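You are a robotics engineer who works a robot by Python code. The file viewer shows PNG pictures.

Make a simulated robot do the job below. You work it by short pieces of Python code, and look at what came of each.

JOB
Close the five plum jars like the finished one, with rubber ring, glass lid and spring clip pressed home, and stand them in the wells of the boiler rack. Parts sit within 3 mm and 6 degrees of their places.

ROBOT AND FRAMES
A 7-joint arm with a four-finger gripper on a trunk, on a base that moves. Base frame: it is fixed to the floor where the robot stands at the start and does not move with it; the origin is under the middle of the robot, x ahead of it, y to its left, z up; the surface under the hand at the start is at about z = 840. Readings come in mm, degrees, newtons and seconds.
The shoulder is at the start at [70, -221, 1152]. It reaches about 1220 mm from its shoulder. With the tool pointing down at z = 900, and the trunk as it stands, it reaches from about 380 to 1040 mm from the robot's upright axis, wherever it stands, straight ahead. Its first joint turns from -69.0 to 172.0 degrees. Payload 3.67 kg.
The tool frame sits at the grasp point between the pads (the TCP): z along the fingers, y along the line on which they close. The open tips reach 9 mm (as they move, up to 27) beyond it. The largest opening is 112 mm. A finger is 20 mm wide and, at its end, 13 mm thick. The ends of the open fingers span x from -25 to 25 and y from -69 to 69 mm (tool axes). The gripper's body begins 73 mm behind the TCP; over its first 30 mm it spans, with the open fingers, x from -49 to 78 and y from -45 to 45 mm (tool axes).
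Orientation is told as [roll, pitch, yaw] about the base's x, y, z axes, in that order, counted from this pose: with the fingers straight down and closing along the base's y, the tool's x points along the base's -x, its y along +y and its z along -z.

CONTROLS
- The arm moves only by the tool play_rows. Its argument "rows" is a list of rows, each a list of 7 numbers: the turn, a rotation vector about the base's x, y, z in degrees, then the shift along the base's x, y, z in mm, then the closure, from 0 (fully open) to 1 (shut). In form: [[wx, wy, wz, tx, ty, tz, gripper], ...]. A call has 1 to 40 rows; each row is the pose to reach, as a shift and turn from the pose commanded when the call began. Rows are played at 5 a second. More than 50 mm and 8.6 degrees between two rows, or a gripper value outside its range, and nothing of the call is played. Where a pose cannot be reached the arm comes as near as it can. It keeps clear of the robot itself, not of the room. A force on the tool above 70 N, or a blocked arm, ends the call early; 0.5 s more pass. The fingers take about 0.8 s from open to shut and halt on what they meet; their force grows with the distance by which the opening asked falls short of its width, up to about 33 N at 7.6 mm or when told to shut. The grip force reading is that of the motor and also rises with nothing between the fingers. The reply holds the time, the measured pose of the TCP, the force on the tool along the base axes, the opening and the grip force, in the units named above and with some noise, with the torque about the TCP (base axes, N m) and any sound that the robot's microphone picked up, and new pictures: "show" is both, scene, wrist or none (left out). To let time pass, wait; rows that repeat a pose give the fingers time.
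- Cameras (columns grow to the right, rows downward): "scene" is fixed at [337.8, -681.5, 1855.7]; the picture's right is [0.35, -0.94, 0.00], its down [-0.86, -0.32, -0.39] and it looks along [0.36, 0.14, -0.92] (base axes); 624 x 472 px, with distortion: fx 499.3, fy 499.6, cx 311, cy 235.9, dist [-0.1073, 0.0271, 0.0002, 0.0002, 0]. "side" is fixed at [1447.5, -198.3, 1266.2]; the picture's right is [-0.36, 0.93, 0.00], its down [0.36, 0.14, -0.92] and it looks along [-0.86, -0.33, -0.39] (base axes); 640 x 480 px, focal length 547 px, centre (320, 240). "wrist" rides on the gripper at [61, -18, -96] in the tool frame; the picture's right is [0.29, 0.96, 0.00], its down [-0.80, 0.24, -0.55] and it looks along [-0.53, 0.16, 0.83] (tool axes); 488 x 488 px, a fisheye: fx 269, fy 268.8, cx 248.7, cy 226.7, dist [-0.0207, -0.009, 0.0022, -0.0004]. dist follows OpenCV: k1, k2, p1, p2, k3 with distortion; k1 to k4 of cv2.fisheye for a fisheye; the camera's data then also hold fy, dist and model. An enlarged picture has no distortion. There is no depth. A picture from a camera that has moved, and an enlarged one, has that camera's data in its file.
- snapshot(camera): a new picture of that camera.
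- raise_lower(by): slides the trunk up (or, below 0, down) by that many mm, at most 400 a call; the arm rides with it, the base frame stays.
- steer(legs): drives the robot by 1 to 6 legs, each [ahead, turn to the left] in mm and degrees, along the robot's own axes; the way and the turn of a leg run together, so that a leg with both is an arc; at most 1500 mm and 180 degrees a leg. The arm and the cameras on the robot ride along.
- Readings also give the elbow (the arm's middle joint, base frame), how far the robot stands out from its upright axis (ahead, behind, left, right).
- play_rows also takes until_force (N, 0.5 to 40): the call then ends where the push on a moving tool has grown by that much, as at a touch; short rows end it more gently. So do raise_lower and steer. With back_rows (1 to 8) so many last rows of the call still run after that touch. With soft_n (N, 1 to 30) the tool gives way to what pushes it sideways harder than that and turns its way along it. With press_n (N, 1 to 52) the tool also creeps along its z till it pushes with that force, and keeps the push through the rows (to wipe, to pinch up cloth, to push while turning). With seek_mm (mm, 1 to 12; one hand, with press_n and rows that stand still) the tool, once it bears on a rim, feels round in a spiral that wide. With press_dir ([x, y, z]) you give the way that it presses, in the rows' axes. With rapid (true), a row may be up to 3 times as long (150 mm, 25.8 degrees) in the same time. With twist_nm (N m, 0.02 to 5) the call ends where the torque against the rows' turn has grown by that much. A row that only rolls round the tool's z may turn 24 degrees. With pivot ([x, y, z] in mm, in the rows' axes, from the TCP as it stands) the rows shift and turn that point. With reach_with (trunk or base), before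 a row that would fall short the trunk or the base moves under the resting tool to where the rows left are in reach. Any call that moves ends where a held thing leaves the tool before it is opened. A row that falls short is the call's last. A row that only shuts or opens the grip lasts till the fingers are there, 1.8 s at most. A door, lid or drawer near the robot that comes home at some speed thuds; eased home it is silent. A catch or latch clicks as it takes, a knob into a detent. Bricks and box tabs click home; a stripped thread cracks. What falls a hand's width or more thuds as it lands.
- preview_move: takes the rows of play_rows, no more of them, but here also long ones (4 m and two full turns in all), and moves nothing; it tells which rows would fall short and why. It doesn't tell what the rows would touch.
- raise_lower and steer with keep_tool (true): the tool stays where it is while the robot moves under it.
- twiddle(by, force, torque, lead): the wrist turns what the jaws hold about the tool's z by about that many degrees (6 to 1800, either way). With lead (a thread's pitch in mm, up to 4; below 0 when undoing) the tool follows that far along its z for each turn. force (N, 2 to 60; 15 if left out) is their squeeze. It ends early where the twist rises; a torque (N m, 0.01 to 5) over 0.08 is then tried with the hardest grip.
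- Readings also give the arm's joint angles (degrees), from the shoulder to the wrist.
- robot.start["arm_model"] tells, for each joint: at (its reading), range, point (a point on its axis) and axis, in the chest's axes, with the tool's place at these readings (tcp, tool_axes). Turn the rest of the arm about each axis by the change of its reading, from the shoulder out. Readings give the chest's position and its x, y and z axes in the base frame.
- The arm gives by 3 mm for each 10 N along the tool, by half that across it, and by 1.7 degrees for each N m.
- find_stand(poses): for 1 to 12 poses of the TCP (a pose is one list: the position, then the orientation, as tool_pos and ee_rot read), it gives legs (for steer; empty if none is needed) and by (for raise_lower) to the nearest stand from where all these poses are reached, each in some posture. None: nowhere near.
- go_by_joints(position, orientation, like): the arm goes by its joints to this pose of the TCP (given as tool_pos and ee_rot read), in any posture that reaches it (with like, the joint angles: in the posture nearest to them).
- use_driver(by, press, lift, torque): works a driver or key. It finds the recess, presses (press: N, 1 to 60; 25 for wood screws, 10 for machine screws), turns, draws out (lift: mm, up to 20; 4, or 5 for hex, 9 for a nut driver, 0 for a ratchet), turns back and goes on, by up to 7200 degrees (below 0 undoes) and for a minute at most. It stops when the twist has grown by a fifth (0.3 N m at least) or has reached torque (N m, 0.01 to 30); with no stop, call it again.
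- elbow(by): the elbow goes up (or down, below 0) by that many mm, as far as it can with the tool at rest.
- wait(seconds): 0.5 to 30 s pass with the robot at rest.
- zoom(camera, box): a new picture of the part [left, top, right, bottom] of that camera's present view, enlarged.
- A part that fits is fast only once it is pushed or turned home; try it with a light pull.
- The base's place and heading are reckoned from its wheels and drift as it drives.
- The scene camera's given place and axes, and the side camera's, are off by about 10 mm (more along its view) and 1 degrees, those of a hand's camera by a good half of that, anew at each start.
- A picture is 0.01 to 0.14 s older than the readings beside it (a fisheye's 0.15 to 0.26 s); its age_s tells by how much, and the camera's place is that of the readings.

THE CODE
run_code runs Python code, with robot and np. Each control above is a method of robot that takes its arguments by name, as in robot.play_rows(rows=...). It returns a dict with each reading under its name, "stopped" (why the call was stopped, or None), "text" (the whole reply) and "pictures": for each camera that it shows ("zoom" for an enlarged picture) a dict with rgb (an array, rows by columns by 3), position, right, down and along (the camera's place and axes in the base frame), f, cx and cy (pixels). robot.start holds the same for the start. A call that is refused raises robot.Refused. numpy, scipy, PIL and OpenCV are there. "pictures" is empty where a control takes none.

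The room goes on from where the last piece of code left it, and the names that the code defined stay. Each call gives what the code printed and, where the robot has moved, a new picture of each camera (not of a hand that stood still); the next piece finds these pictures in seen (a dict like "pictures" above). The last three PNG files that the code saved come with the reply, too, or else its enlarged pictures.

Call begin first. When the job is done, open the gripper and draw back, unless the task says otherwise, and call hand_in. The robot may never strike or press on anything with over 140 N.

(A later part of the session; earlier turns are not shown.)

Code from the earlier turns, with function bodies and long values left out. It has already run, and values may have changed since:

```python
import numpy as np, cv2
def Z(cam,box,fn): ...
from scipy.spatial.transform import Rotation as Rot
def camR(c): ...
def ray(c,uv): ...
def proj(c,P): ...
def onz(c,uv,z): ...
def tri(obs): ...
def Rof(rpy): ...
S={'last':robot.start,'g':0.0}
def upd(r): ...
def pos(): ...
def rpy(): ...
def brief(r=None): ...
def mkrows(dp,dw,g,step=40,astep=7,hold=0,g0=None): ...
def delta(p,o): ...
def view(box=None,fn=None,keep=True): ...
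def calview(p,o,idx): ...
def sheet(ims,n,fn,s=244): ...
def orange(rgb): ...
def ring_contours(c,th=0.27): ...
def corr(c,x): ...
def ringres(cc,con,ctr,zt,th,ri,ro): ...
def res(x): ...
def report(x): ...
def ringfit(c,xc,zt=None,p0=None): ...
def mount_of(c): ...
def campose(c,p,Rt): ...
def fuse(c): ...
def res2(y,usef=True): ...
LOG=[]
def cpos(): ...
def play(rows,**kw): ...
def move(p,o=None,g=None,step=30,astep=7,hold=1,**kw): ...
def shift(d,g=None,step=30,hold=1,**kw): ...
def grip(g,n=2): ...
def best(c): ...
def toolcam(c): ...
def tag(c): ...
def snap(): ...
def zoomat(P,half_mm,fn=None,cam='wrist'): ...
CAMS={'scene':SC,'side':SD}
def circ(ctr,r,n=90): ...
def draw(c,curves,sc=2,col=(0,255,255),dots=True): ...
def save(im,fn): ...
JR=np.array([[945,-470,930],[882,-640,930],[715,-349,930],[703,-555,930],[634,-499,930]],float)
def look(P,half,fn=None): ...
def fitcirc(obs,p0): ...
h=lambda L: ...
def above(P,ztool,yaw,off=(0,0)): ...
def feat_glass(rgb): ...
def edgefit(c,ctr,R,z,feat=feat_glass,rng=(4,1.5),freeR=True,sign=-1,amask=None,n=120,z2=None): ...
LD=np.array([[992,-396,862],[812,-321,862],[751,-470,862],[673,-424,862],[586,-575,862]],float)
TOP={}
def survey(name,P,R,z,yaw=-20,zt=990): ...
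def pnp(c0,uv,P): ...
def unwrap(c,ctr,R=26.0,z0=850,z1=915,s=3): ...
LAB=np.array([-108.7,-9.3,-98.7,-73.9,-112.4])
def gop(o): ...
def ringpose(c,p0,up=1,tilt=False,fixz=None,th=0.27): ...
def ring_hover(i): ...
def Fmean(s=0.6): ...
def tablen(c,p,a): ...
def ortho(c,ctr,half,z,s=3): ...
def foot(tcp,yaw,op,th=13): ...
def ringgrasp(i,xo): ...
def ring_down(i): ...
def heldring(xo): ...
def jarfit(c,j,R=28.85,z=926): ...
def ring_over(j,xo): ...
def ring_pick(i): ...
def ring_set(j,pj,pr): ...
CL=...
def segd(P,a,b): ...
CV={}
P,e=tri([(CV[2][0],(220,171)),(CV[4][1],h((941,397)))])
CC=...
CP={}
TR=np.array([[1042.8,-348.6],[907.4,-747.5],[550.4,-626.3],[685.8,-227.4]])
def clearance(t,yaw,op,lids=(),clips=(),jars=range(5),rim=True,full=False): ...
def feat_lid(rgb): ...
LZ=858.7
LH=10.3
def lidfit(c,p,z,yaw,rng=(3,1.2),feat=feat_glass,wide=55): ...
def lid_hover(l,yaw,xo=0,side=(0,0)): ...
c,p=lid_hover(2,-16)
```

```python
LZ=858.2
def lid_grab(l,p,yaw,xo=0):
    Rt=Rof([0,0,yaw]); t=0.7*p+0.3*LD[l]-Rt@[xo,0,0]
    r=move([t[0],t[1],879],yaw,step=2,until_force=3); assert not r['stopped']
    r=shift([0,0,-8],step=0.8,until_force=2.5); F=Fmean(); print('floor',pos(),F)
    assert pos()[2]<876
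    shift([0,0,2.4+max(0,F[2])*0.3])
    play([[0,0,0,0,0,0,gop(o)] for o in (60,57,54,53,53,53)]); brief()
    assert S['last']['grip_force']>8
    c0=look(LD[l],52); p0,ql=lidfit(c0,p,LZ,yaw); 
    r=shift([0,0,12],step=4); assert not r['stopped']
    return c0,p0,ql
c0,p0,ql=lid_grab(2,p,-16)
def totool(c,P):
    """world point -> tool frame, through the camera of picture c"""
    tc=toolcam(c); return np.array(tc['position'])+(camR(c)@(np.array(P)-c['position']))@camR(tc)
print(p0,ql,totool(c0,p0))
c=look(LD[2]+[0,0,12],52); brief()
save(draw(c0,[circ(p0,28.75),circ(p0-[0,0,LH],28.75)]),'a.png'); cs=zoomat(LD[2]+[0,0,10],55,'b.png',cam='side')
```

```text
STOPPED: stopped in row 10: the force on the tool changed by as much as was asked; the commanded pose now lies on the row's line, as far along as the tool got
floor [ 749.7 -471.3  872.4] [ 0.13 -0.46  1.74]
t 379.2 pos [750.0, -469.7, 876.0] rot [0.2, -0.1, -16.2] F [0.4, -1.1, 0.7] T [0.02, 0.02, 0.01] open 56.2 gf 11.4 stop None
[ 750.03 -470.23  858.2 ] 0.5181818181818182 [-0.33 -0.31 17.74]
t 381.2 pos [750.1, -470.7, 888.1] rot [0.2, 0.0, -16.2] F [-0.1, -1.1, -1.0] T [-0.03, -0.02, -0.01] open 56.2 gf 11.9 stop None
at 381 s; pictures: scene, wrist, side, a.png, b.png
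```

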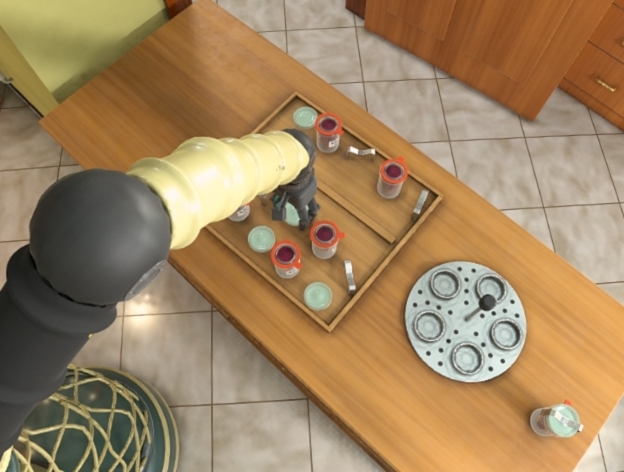

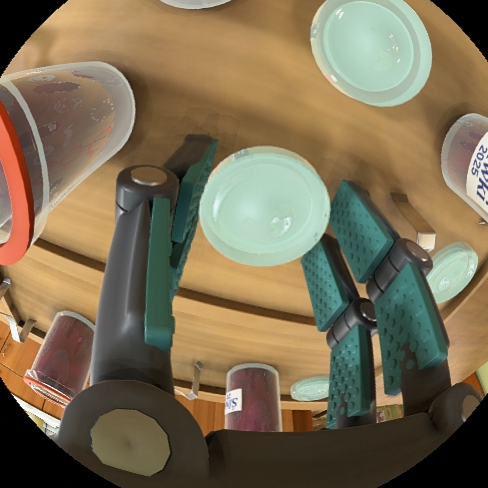

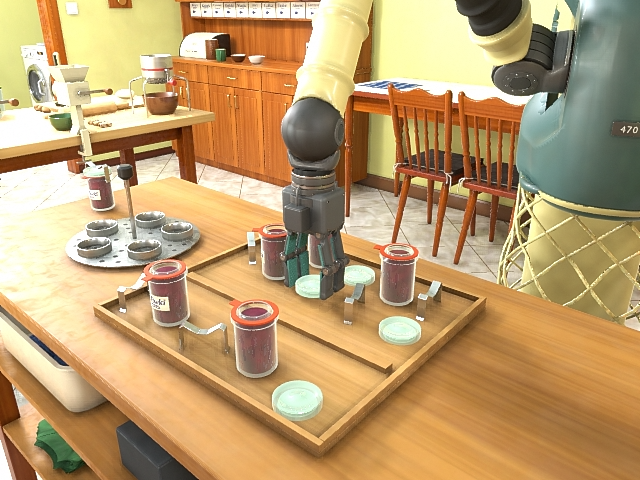

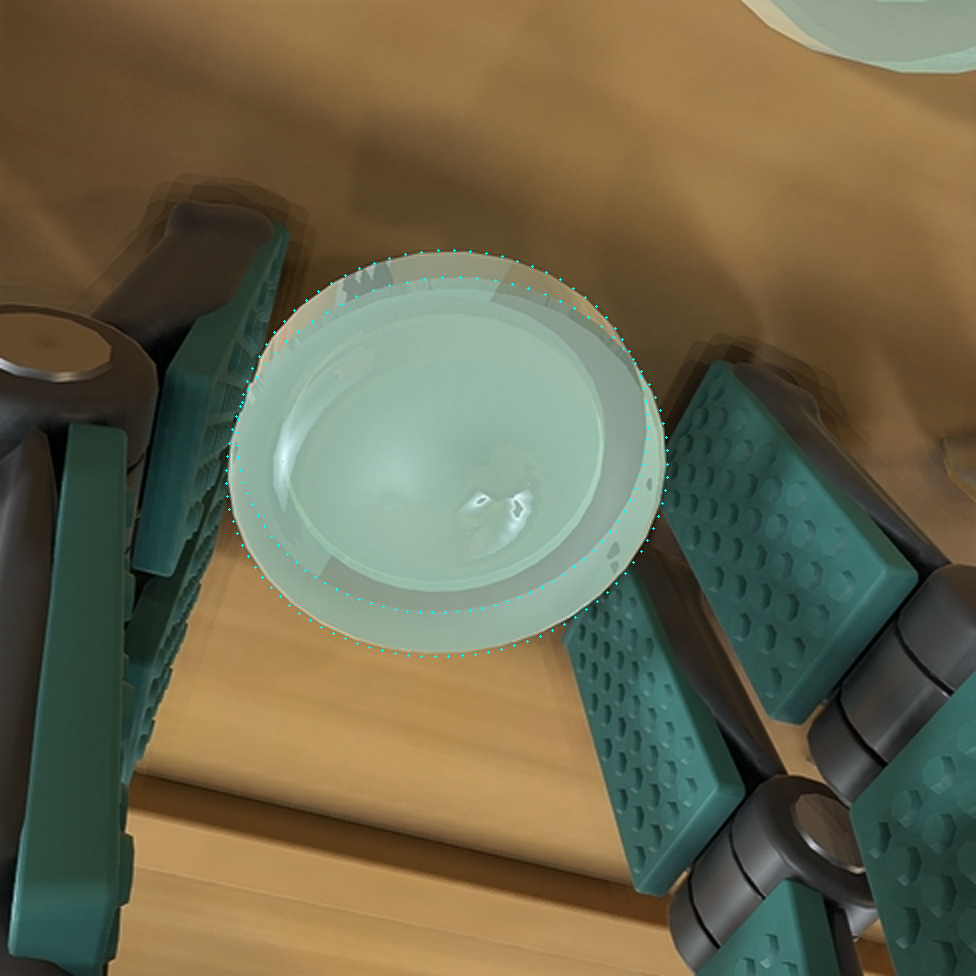

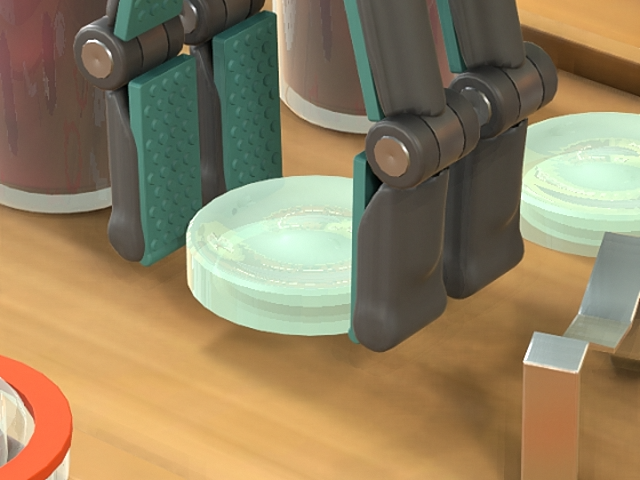

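```python
def feat_plum(rgb):
    a=cv2.GaussianBlur(rgb.astype(np.float32),(0,0),0.7)+1
    return -a[...,1]/a.sum(2)
def lid_over(j,yaw,hl):
    p=cpos(); move([p[0],p[1],1000],step=12)
    Rt=Rof([0,0,yaw])
    move(above(JR[j],1000,yaw),yaw); c=look(JR[j],45)
    pr=ringpose(c,JR[j]+[0,0,2.2],fixz=928.2)[0]
    ctr,R,ql,_=edgefit(c,JR[j],16,926,feat=feat_plum,rng=(2,1)); off=ctr-pr[:2]
    print('ring',pr,'plum',ctr,round(R,2),round(ql,2),'JR',JR[j])
    if ql<0.7 or np.linalg.norm(off)>1.2: off=np.zeros(2)
    JR[j][:2]=0.5*JR[j][:2]+0.5*(pr[:2]+off)
    t=JR[j]-Rt@[hl[0],hl[1],0]
    move([t[0],t[1],1000],yaw); move([t[0],t[1],975],yaw,step=10)
    c=look(JR[j]+[0,0,15],52); tc=toolcam(c)
    q=ringpose(tc,[hl[0],hl[1],47],up=-1); print('ring in tool',q)
    q2=ringpose(c,JR[j]+[0,0,2.2],fixz=928.2); pt=totool(c,q2[0]+np.r_[off,0]); print('neck in tool',pt,q2[3])
    return c,pt,q2[0]
hl=np.array([0.0,-0.2])
c,pt,pr=lid_over(1,-20,hl)
save(draw(c,[circ(pr,28.75)]),'a.png'); cs=zoomat(JR[1]+[0,0,10],50,'b.png',cam='side')
```

```text
ring [ 888.96 -639.79  928.2 ] plum [ 888.44 -638.85] 17.08 1.0 JR [ 889.22 -639.48  926.  ]
ring in tool (array([-3.93, -0.35, 61.53]), nan, array([0., 0.]), np.float64(0.5555555555555556))
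neck in tool [-0.05 -1.4  46.3 ] 0.4666666666666667
at 389 s; pictures: scene, wrist, side, a.png, b.png
```

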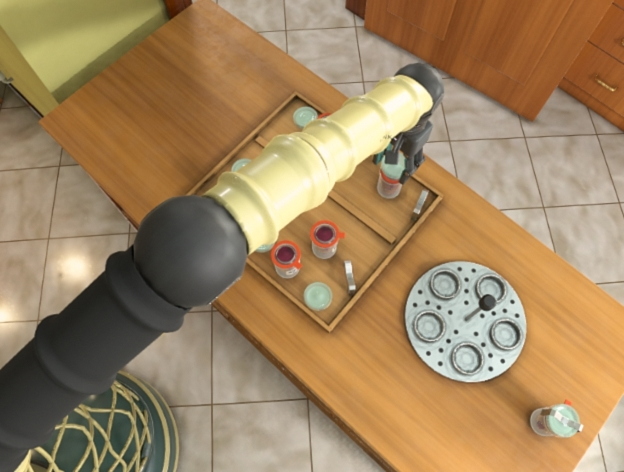

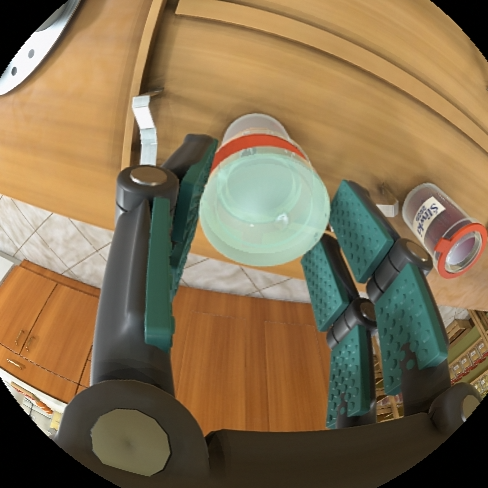

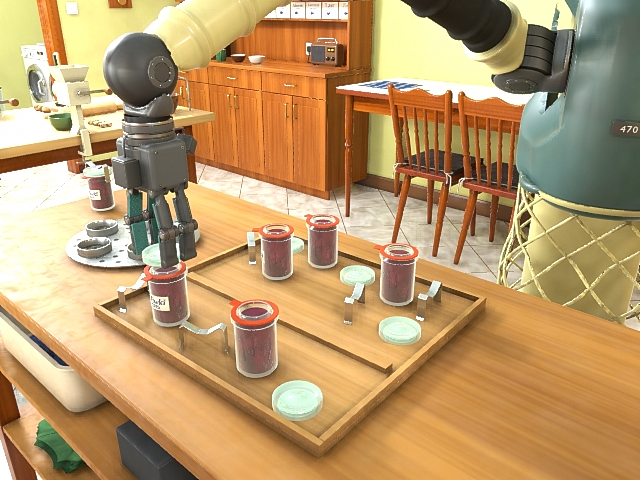

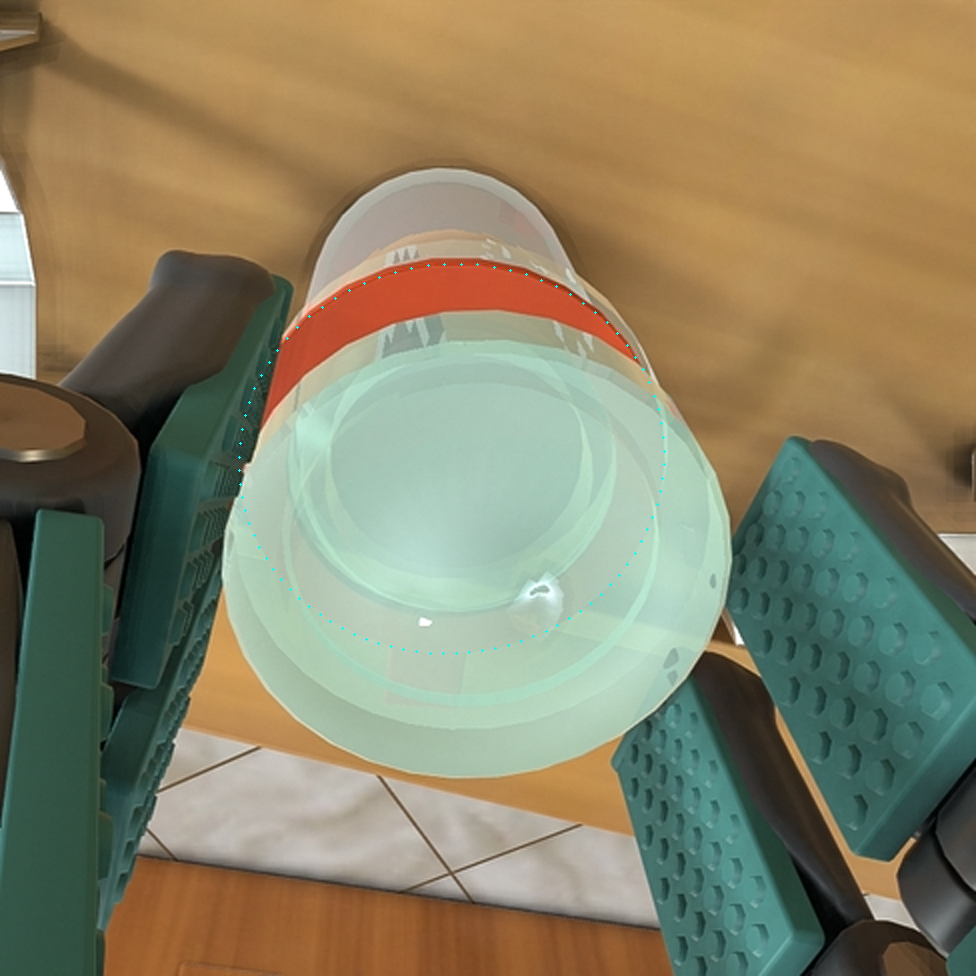

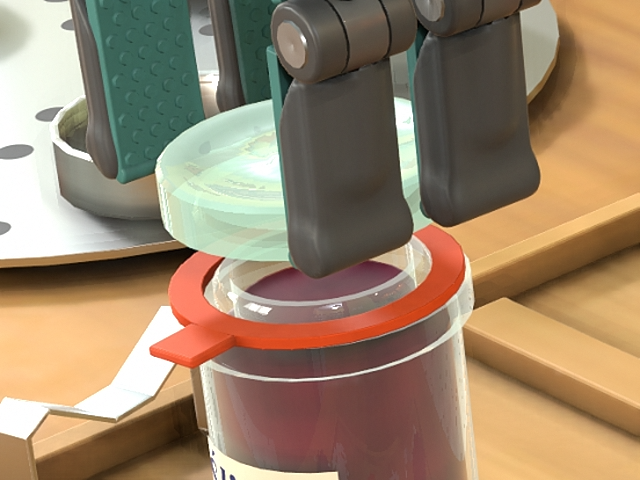

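```python
def lid_lower(j,pt,hl):
    e=np.r_[pt[:2]-hl,0]; assert np.linalg.norm(e)<3
    d=S['cR']@e*0.7; shift([d[0],d[1],-10],step=5)
    r=shift([0,0,-13],step=0.8,until_force=4); F=Fmean(); print('touch',pos(),F,S['last']['torque'])
lid_lower(1,pt,hl)
c=look(JR[1]+[0,0,8],48); save(draw(c,[]),'a.png'); cs=zoomat(JR[1]+[0,0,5],45,'b.png',cam='side')
```

```text
STOPPED: stopped in row 14: the force on the tool changed by as much as was asked; the commanded pose now lies on the row's line, as far along as the tool got
touch [ 888.  -638.8  958.1] [-0.01  0.25  0.17] [0.01, -0.01, 0.02]
at 395 s; pictures: scene, wrist, side, a.png, b.png
```

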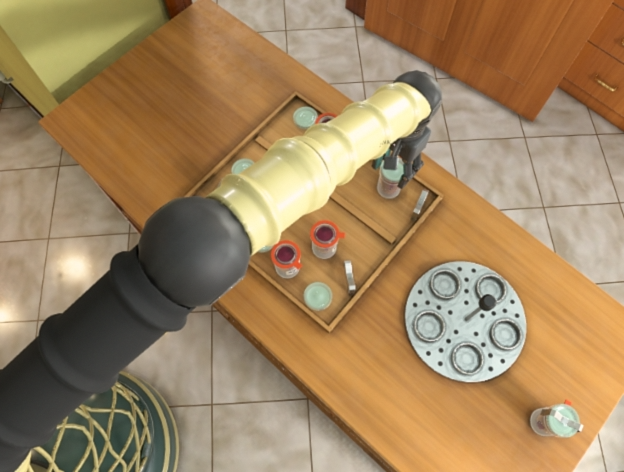

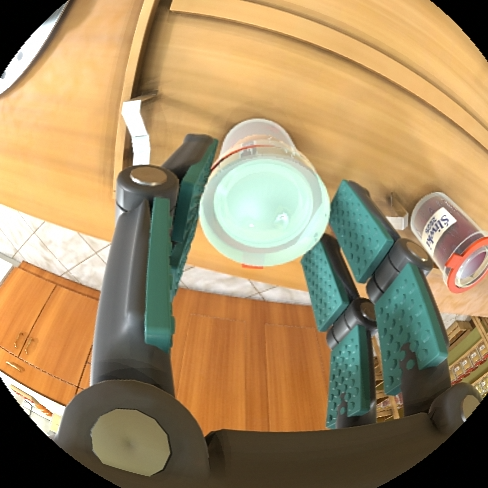

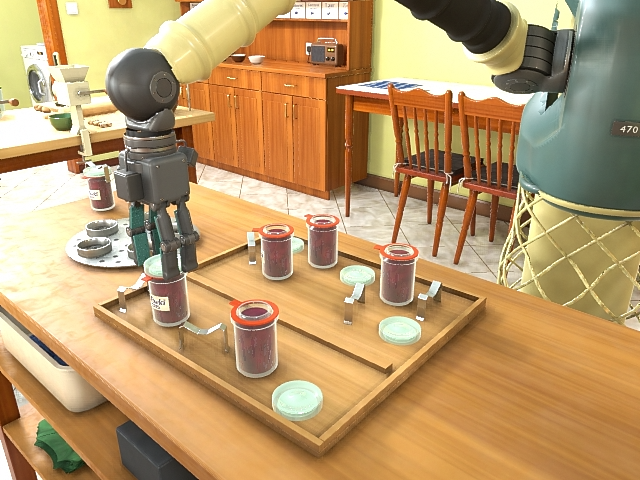

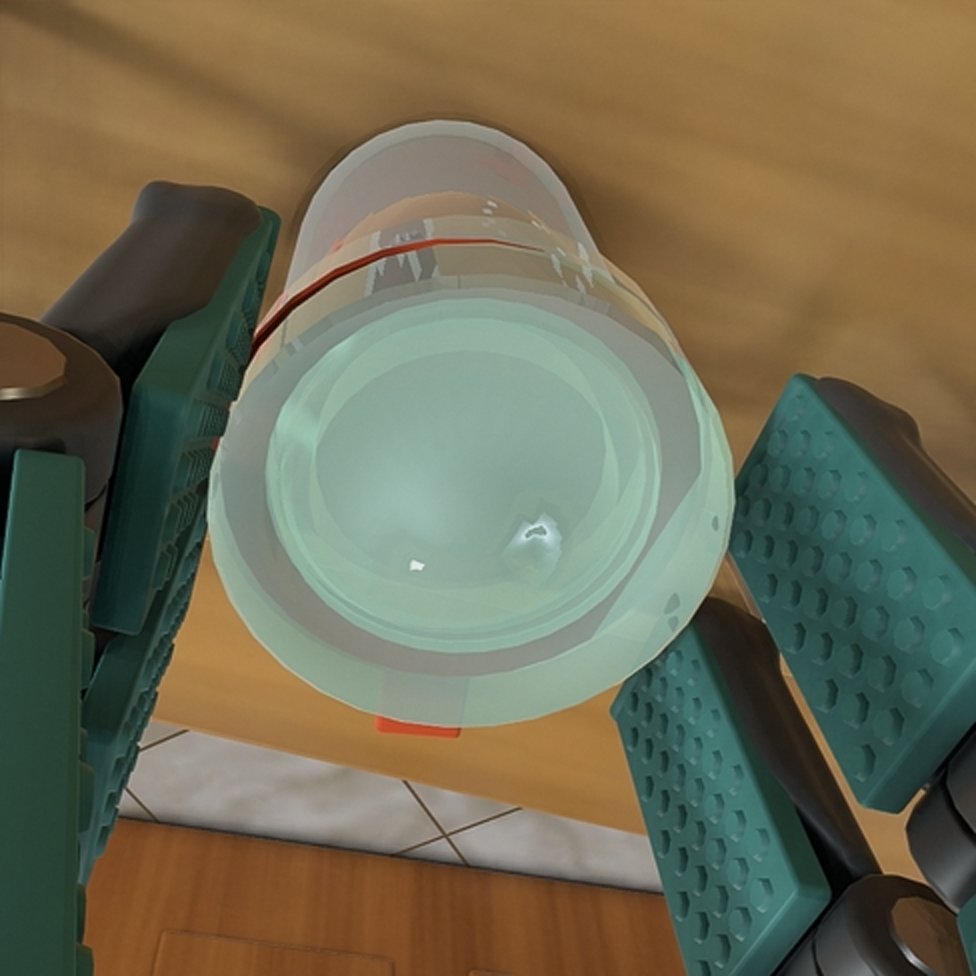

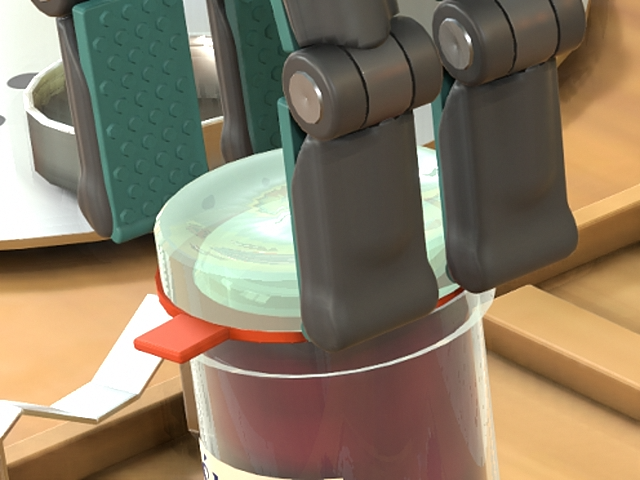

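```python
def lid_finish(j):
    for k in range(4):
        shift([0,0,-1.2]); F=Fmean(); print(pos(),F,S['last']['torque'])
        if F[2]>7: break
    shift([0,0,F[2]*0.25])
    play([[0,0,0,0,0,0,gop(o)] for o in (58,62,68,68)]); shift([0,0,8],step=4); shift([0,0,37],step=15)
    c=look(JR[j]+[0,0,8],45); cs=zoomat(JR[j]+[0,0,3],42,cam='side')
    cur=[circ([*JR[j][:2],938.5],28.75,40),circ([*JR[j][:2],928.2],28.75,40)]
    sheet([draw(c,cur[:1]),draw(cs,[])],2,f'l{j}.png',700)
lid_finish(1)
```

```text
[ 888.  -638.7  958.1] [ 0.22 -0.6   1.69] [-0.08, 0.0, 0.01]
[ 887.9 -638.6  958. ] [ 0.33 -0.77  5.73] [-0.06, 0.03, 0.03]
[ 888.  -638.7  958. ] [-0.63 -0.15  7.75] [-0.05, 0.04, 0.01]
pose off by [ 1.   -2.4  -3.86]
at 403 s; pictures: scene, wrist, side, l1.png
```

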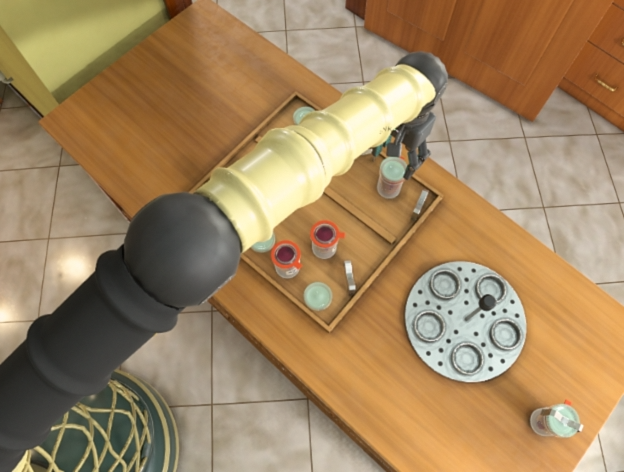

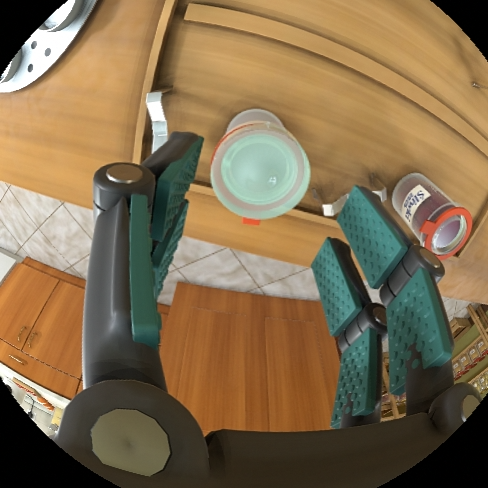

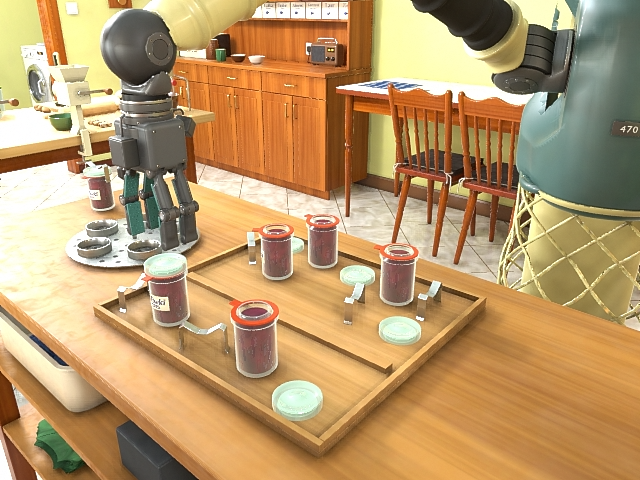

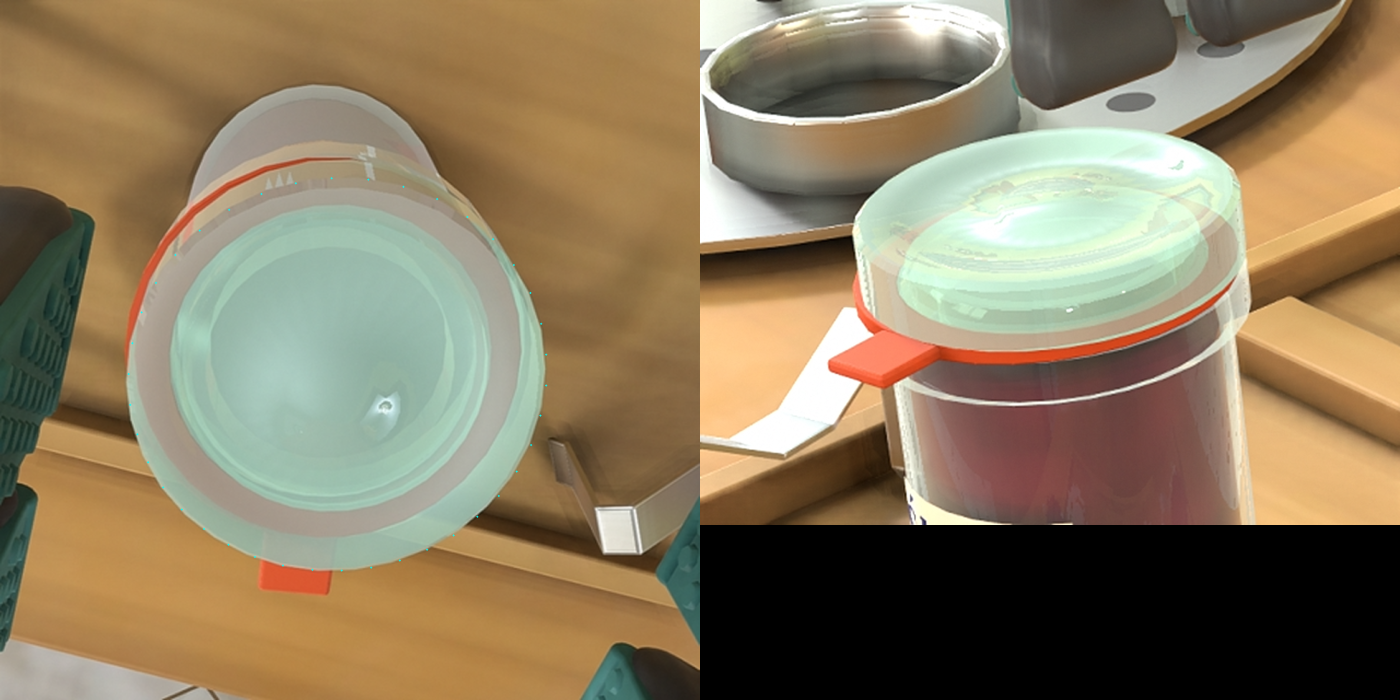

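```python
def play(rows,**kw):
    rows=[[float(v) for v in r] for r in rows]
    r=upd(robot.play_rows(rows=rows,**kw)); S['g']=rows[-1][6]
    special=any(k in kw for k in ('press_n','soft_n','seek_mm','pivot'))
    d=np.array(rows[-1][3:6])
    if r['stopped'] and "row's line" in r['stopped'] and np.linalg.norm(rows[-1][:3])<1 and np.linalg.norm(d)>0:
        u=d/np.linalg.norm(d); fr=np.clip((pos()-S['cp'])@u/np.linalg.norm(d),-0.5,1.2); S['cp']=S['cp']+fr*d; S['n']=2
        S['cR']=Rot.from_rotvec(np.array(rows[-1][:3])*fr,degrees=True).as_matrix()@S['cR']
    elif r['stopped'] or special:
        S['cp']=pos(); S['cR']=Rof(rpy()); S['n']=1
    else:
        S['cp']=S['cp']+d; S['cR']=Rot.from_rotvec(rows[-1][:3],degrees=True).as_matrix()@S['cR']
        e=pos()-S['cp']; w=Rot.from_matrix(Rof(rpy())@S['cR'].T).as_rotvec(degrees=True)
        LOG.append(np.r_[e,w])
        if np.linalg.norm(r['contact_force'])<4.5 and np.linalg.norm(rows[-1][:6])>3:
            S['n']=S.get('n',3)+1; k=max(0.22,1/S['n'])
            if np.linalg.norm(e)>4: print('pose off by',e); k=1 if np.linalg.norm(e)>6 else 0.5
            S['cp']+=k*e; S['cR']=Rot.from_rotvec(k*w,degrees=True).as_matrix()@S['cR']
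    return r
im,f=ortho(TOP['L0'],LD[0],60,861,s=5)
cv2.polylines(im,[f(TR).astype(np.int32)],True,(255,0,0),1)
for q in foot(LD[0],-19,63.5): cv2.polylines(im,[f(q).astype(np.int32)],True,(0,0,255),1)
ims=[im]
for l,yw,xo in ((1,-76,15),(3,-108,0),(4,-20,0)):
    im,f=ortho(TOP['L%d'%l],LD[l],60,861,s=5); cv2.polylines(im,[f(TR).astype(np.int32)],True,(255,0,0),1)
    for q in foot(LD[l]-Rof([0,0,yw])@[xo,0,0],yw,63.5): cv2.polylines(im,[f(q).astype(np.int32)],True,(0,0,255),1)
    ims.append(im)
sheet(ims,2,'a.png',500)
```

```text
at 403 s; pictures: a.png
```

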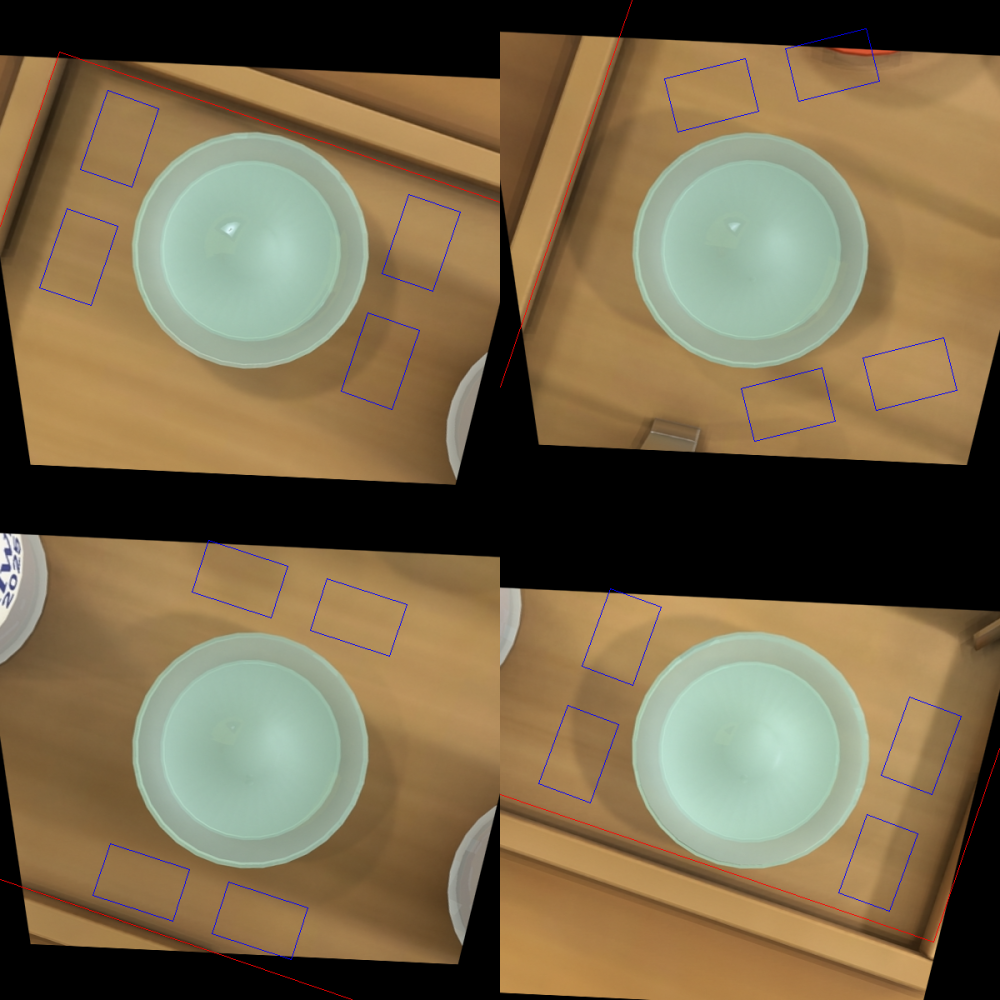

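```python
def lid_pick(l,yaw,xo=0,side=(0,0)):
    c,p=lid_hover(l,yaw,xo,side); assert np.linalg.norm(p-LD[l])<2.5
    c0,p0,ql=lid_grab(l,p,yaw,xo); ht=totool(c0,p0); print('held at',ht,ql)
    save(draw(c0,[circ(p0,28.75),circ(p0-[0,0,LH],28.75)],sc=1),'h.png')
    if np.any(side): r=shift([side[0],side[1],0],step=3); assert not r['stopped']
    return np.array([ht[0]+0.3,-0.2])
hl=lid_pick(0,-19)
c,pt,pr=lid_over(0,-20,hl)
lid_lower(0,pt,hl)
cs=zoomat(JR[0]+[0,0,5],45,'b.png',cam='side')
```

```text
lid [ 994.09 -394.65  858.2 ] [-1.14 -0.34  0.  ] 1.0
STOPPED: stopped in row 9: the force on the tool changed by as much as was asked; the commanded pose now lies on the row's line, as far along as the tool got
floor [ 994.9 -395.4  872.3] [-0.47  0.36  0.4 ]
t 417.9 pos [994.8, -394.0, 876.3] rot [-0.1, -0.3, -19.0] F [1.0, 0.3, 2.1] T [-0.02, 0.02, 0.0] open 56.6 gf 12.9 stop None
held at [ 0.61 -0.21 17.61] 0.944954128440367
ring [ 948.2  -468.54  928.2 ] plum [ 947.68 -469.65] 17.09 1.0 JR [ 948.41 -470.    926.  ]
ring in tool (array([ 0.11,  0.42, 47.99]), nan, array([0., 0.]), np.float64(0.5448275862068965))
neck in tool [ 0.27  0.31 47.06] 0.5379310344827586
STOPPED: stopped in row 14: the force on the tool changed by as much as was asked; the commanded pose now lies on the row's line, as far along as the tool got
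touch [ 949.3 -468.9  956.6] [-0.26 -0.37 -0.19] [0.0, -0.02, 0.01]
at 432 s; pictures: scene, wrist, side, h.png, b.png
```

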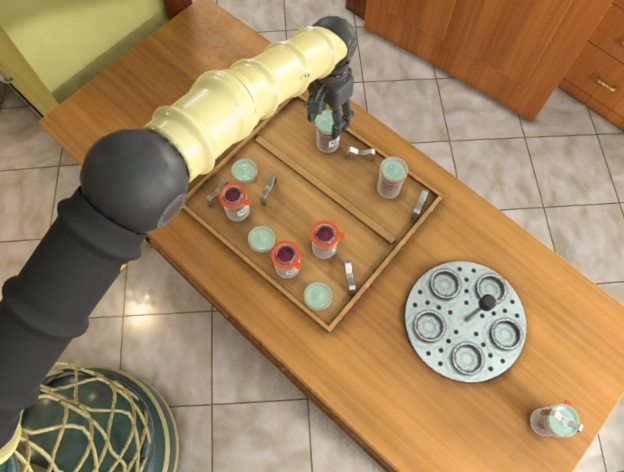

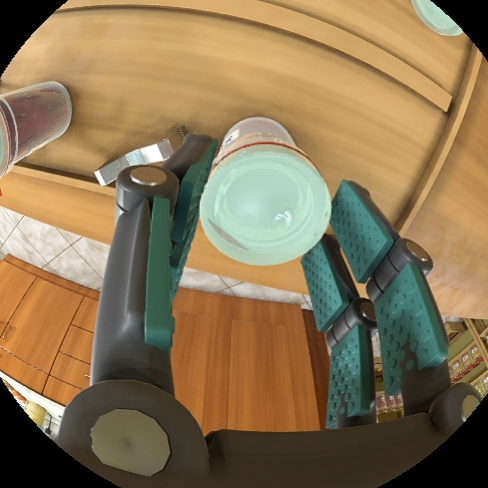

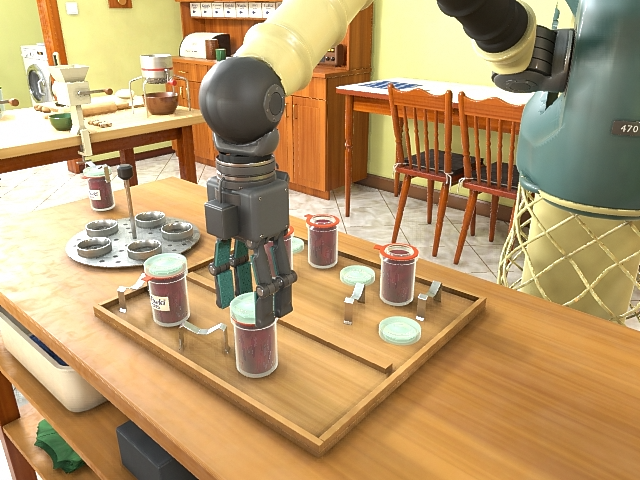

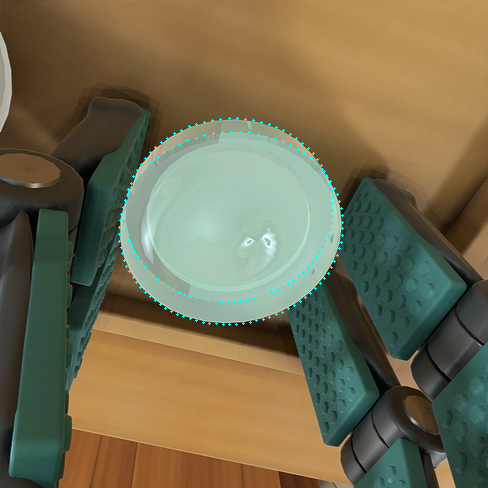

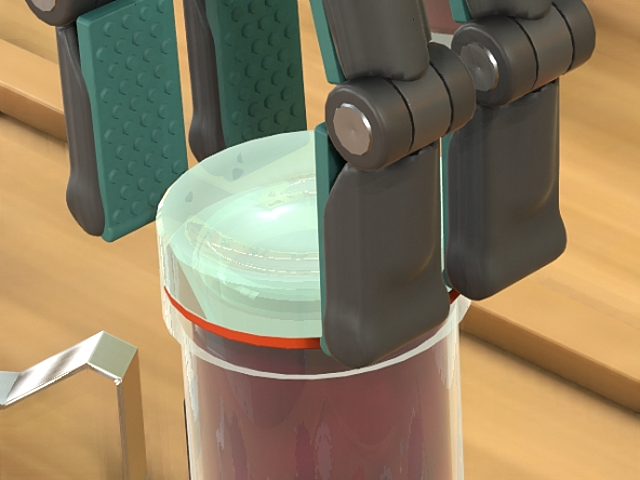

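```python
lid_finish(0)
hl=lid_pick(3,-108)
c,pt,pr=lid_over(3,-74,hl)
lid_lower(3,pt,hl)
cs=zoomat(JR[3]+[0,0,5],45,'b.png',cam='side')
```

```text
[ 949.3 -468.9  956.4] [-0.45 -0.6   3.1 ] [-0.05, -0.02, 0.02]
[ 949.5 -469.1  956.4] [-1.05  0.3   4.98] [-0.09, 0.0, 0.01]
[ 949.3 -468.9  956.3] [-0.94 -1.23  6.35] [-0.1, 0.01, 0.0]
[ 949.4 -469.   956.3] [-1.34 -0.23  7.86] [-0.07, 0.0, 0.02]
lid [ 670.79 -422.95  858.2 ] [-0.21  0.58  0.  ] 0.8909090909090909
STOPPED: stopped in row 11: the force on the tool changed by as much as was asked; the commanded pose now lies on the row's line, as far along as the tool got
floor [ 670.6 -422.7  873.8] [0.12 0.67 1.42]
t 457.1 pos [671.0, -421.3, 874.6] rot [0.0, 0.2, -107.8] F [-0.1, 0.2, 0.4] T [-0.02, -0.03, -0.02] open 56.7 gf 12.1 stop None
held at [-0.89 -0.19 17.52] 1.0
pose off by [-0.91 -1.5  -4.5 ]
ring [ 702.31 -555.9   928.2 ] plum [ 702.24 -556.05] 17.17 1.0 JR [ 702.53 -555.9   926.  ]
ring in tool (array([-2.7 , -0.42, 54.92]), nan, array([0., 0.]), np.float64(0.5755395683453237))
neck in tool [-1.23 -1.49 46.94] 0.4748201438848921
STOPPED: stopped in row 16: the force on the tool changed by as much as was asked; the commanded pose now lies on the row's line, as far along as the tool got
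touch [ 702.7 -554.4  956.1] [-0.01  0.48  1.15] [0.05, -0.01, -0.01]
at 472 s; pictures: scene, wrist, side, l0.png, h.png, b.png
```

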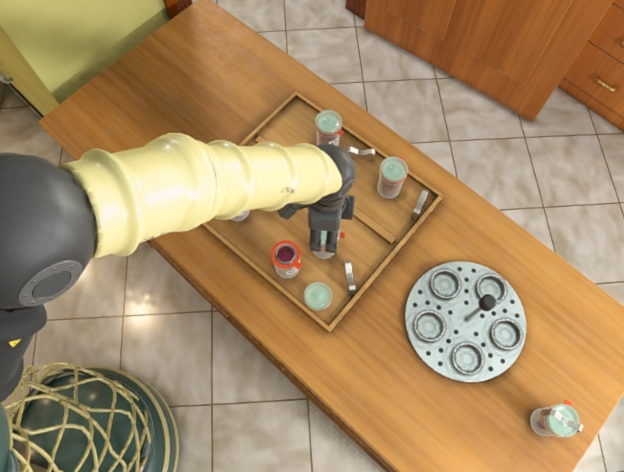

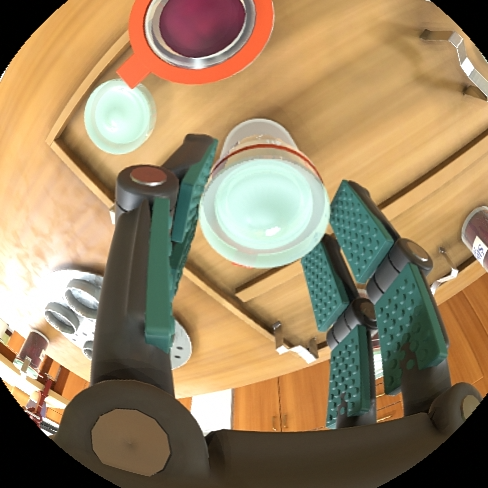

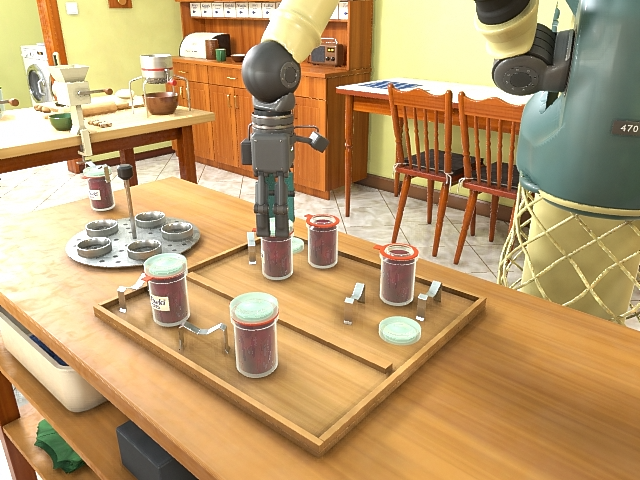

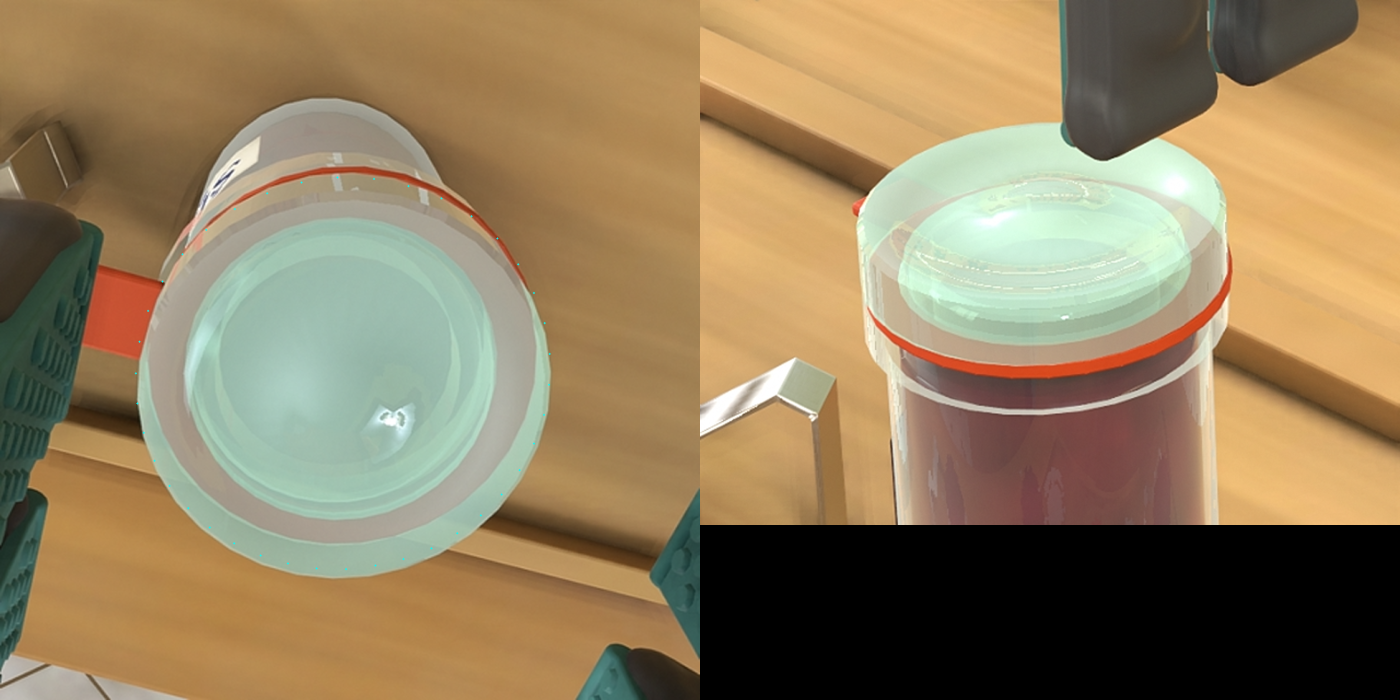

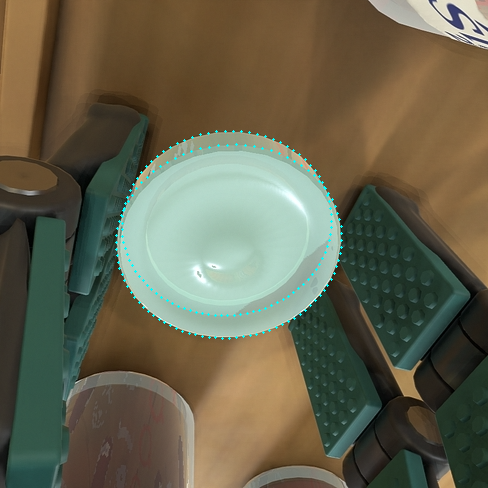

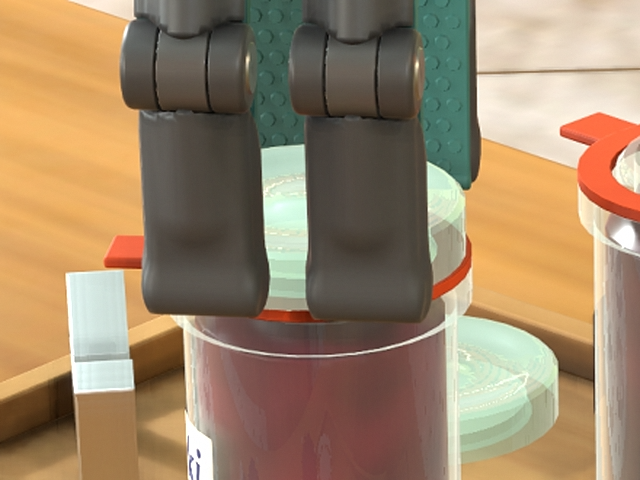

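```python
lid_finish(3)
hl=lid_pick(4,-20,side=(-1.9,-5.2))
c,pt,pr=lid_over(4,-20,hl)
lid_lower(4,pt,hl)
cs=zoomat(JR[4]+[0,0,5],45,'b.png',cam='side')
```

```text
[ 702.8 -554.4  956.1] [-0.87  1.01  3.77] [0.05, 0.05, 0.02]
[ 702.8 -554.5  956.1] [-1.16  1.36  5.93] [0.05, 0.03, 0.03]
[ 702.8 -554.5  956.1] [-0.42  0.95  7.43] [0.02, 0.02, -0.01]
lid [ 596.35 -582.75  858.2 ] [-0.13 -0.54  0.  ] 1.0
floor [ 597.3 -581.8  872.1] [ 0.58 -0.73  1.23]
t 495.7 pos [597.0, -582.6, 874.9] rot [0.1, 0.3, -19.8] F [-0.3, 0.4, 0.4] T [-0.01, -0.03, 0.01] open 56.7 gf 16.1 stop None
held at [ 0.68 -0.2  16.68] 0.7909090909090909
ring [ 633.57 -499.81  928.2 ] plum [ 634.09 -499.54] 17.19 1.0 JR [ 634.5  -499.78  926.  ]
ring in tool (array([ 0.82,  0.18, 47.22]), nan, array([0., 0.]), np.float64(0.5234899328859061))
neck in tool [ 0.51  0.55 46.75] 0.5302013422818792
STOPPED: stopped in row 14: the force on the tool changed by as much as was asked; the commanded pose now lies on the row's line, as far along as the tool got
touch [ 636.5 -500.5  957.3] [ 0.18  0.45 -0.92] [0.05, 0.01, -0.01]
at 510 s; pictures: scene, wrist, side, l3.png, h.png, b.png
```

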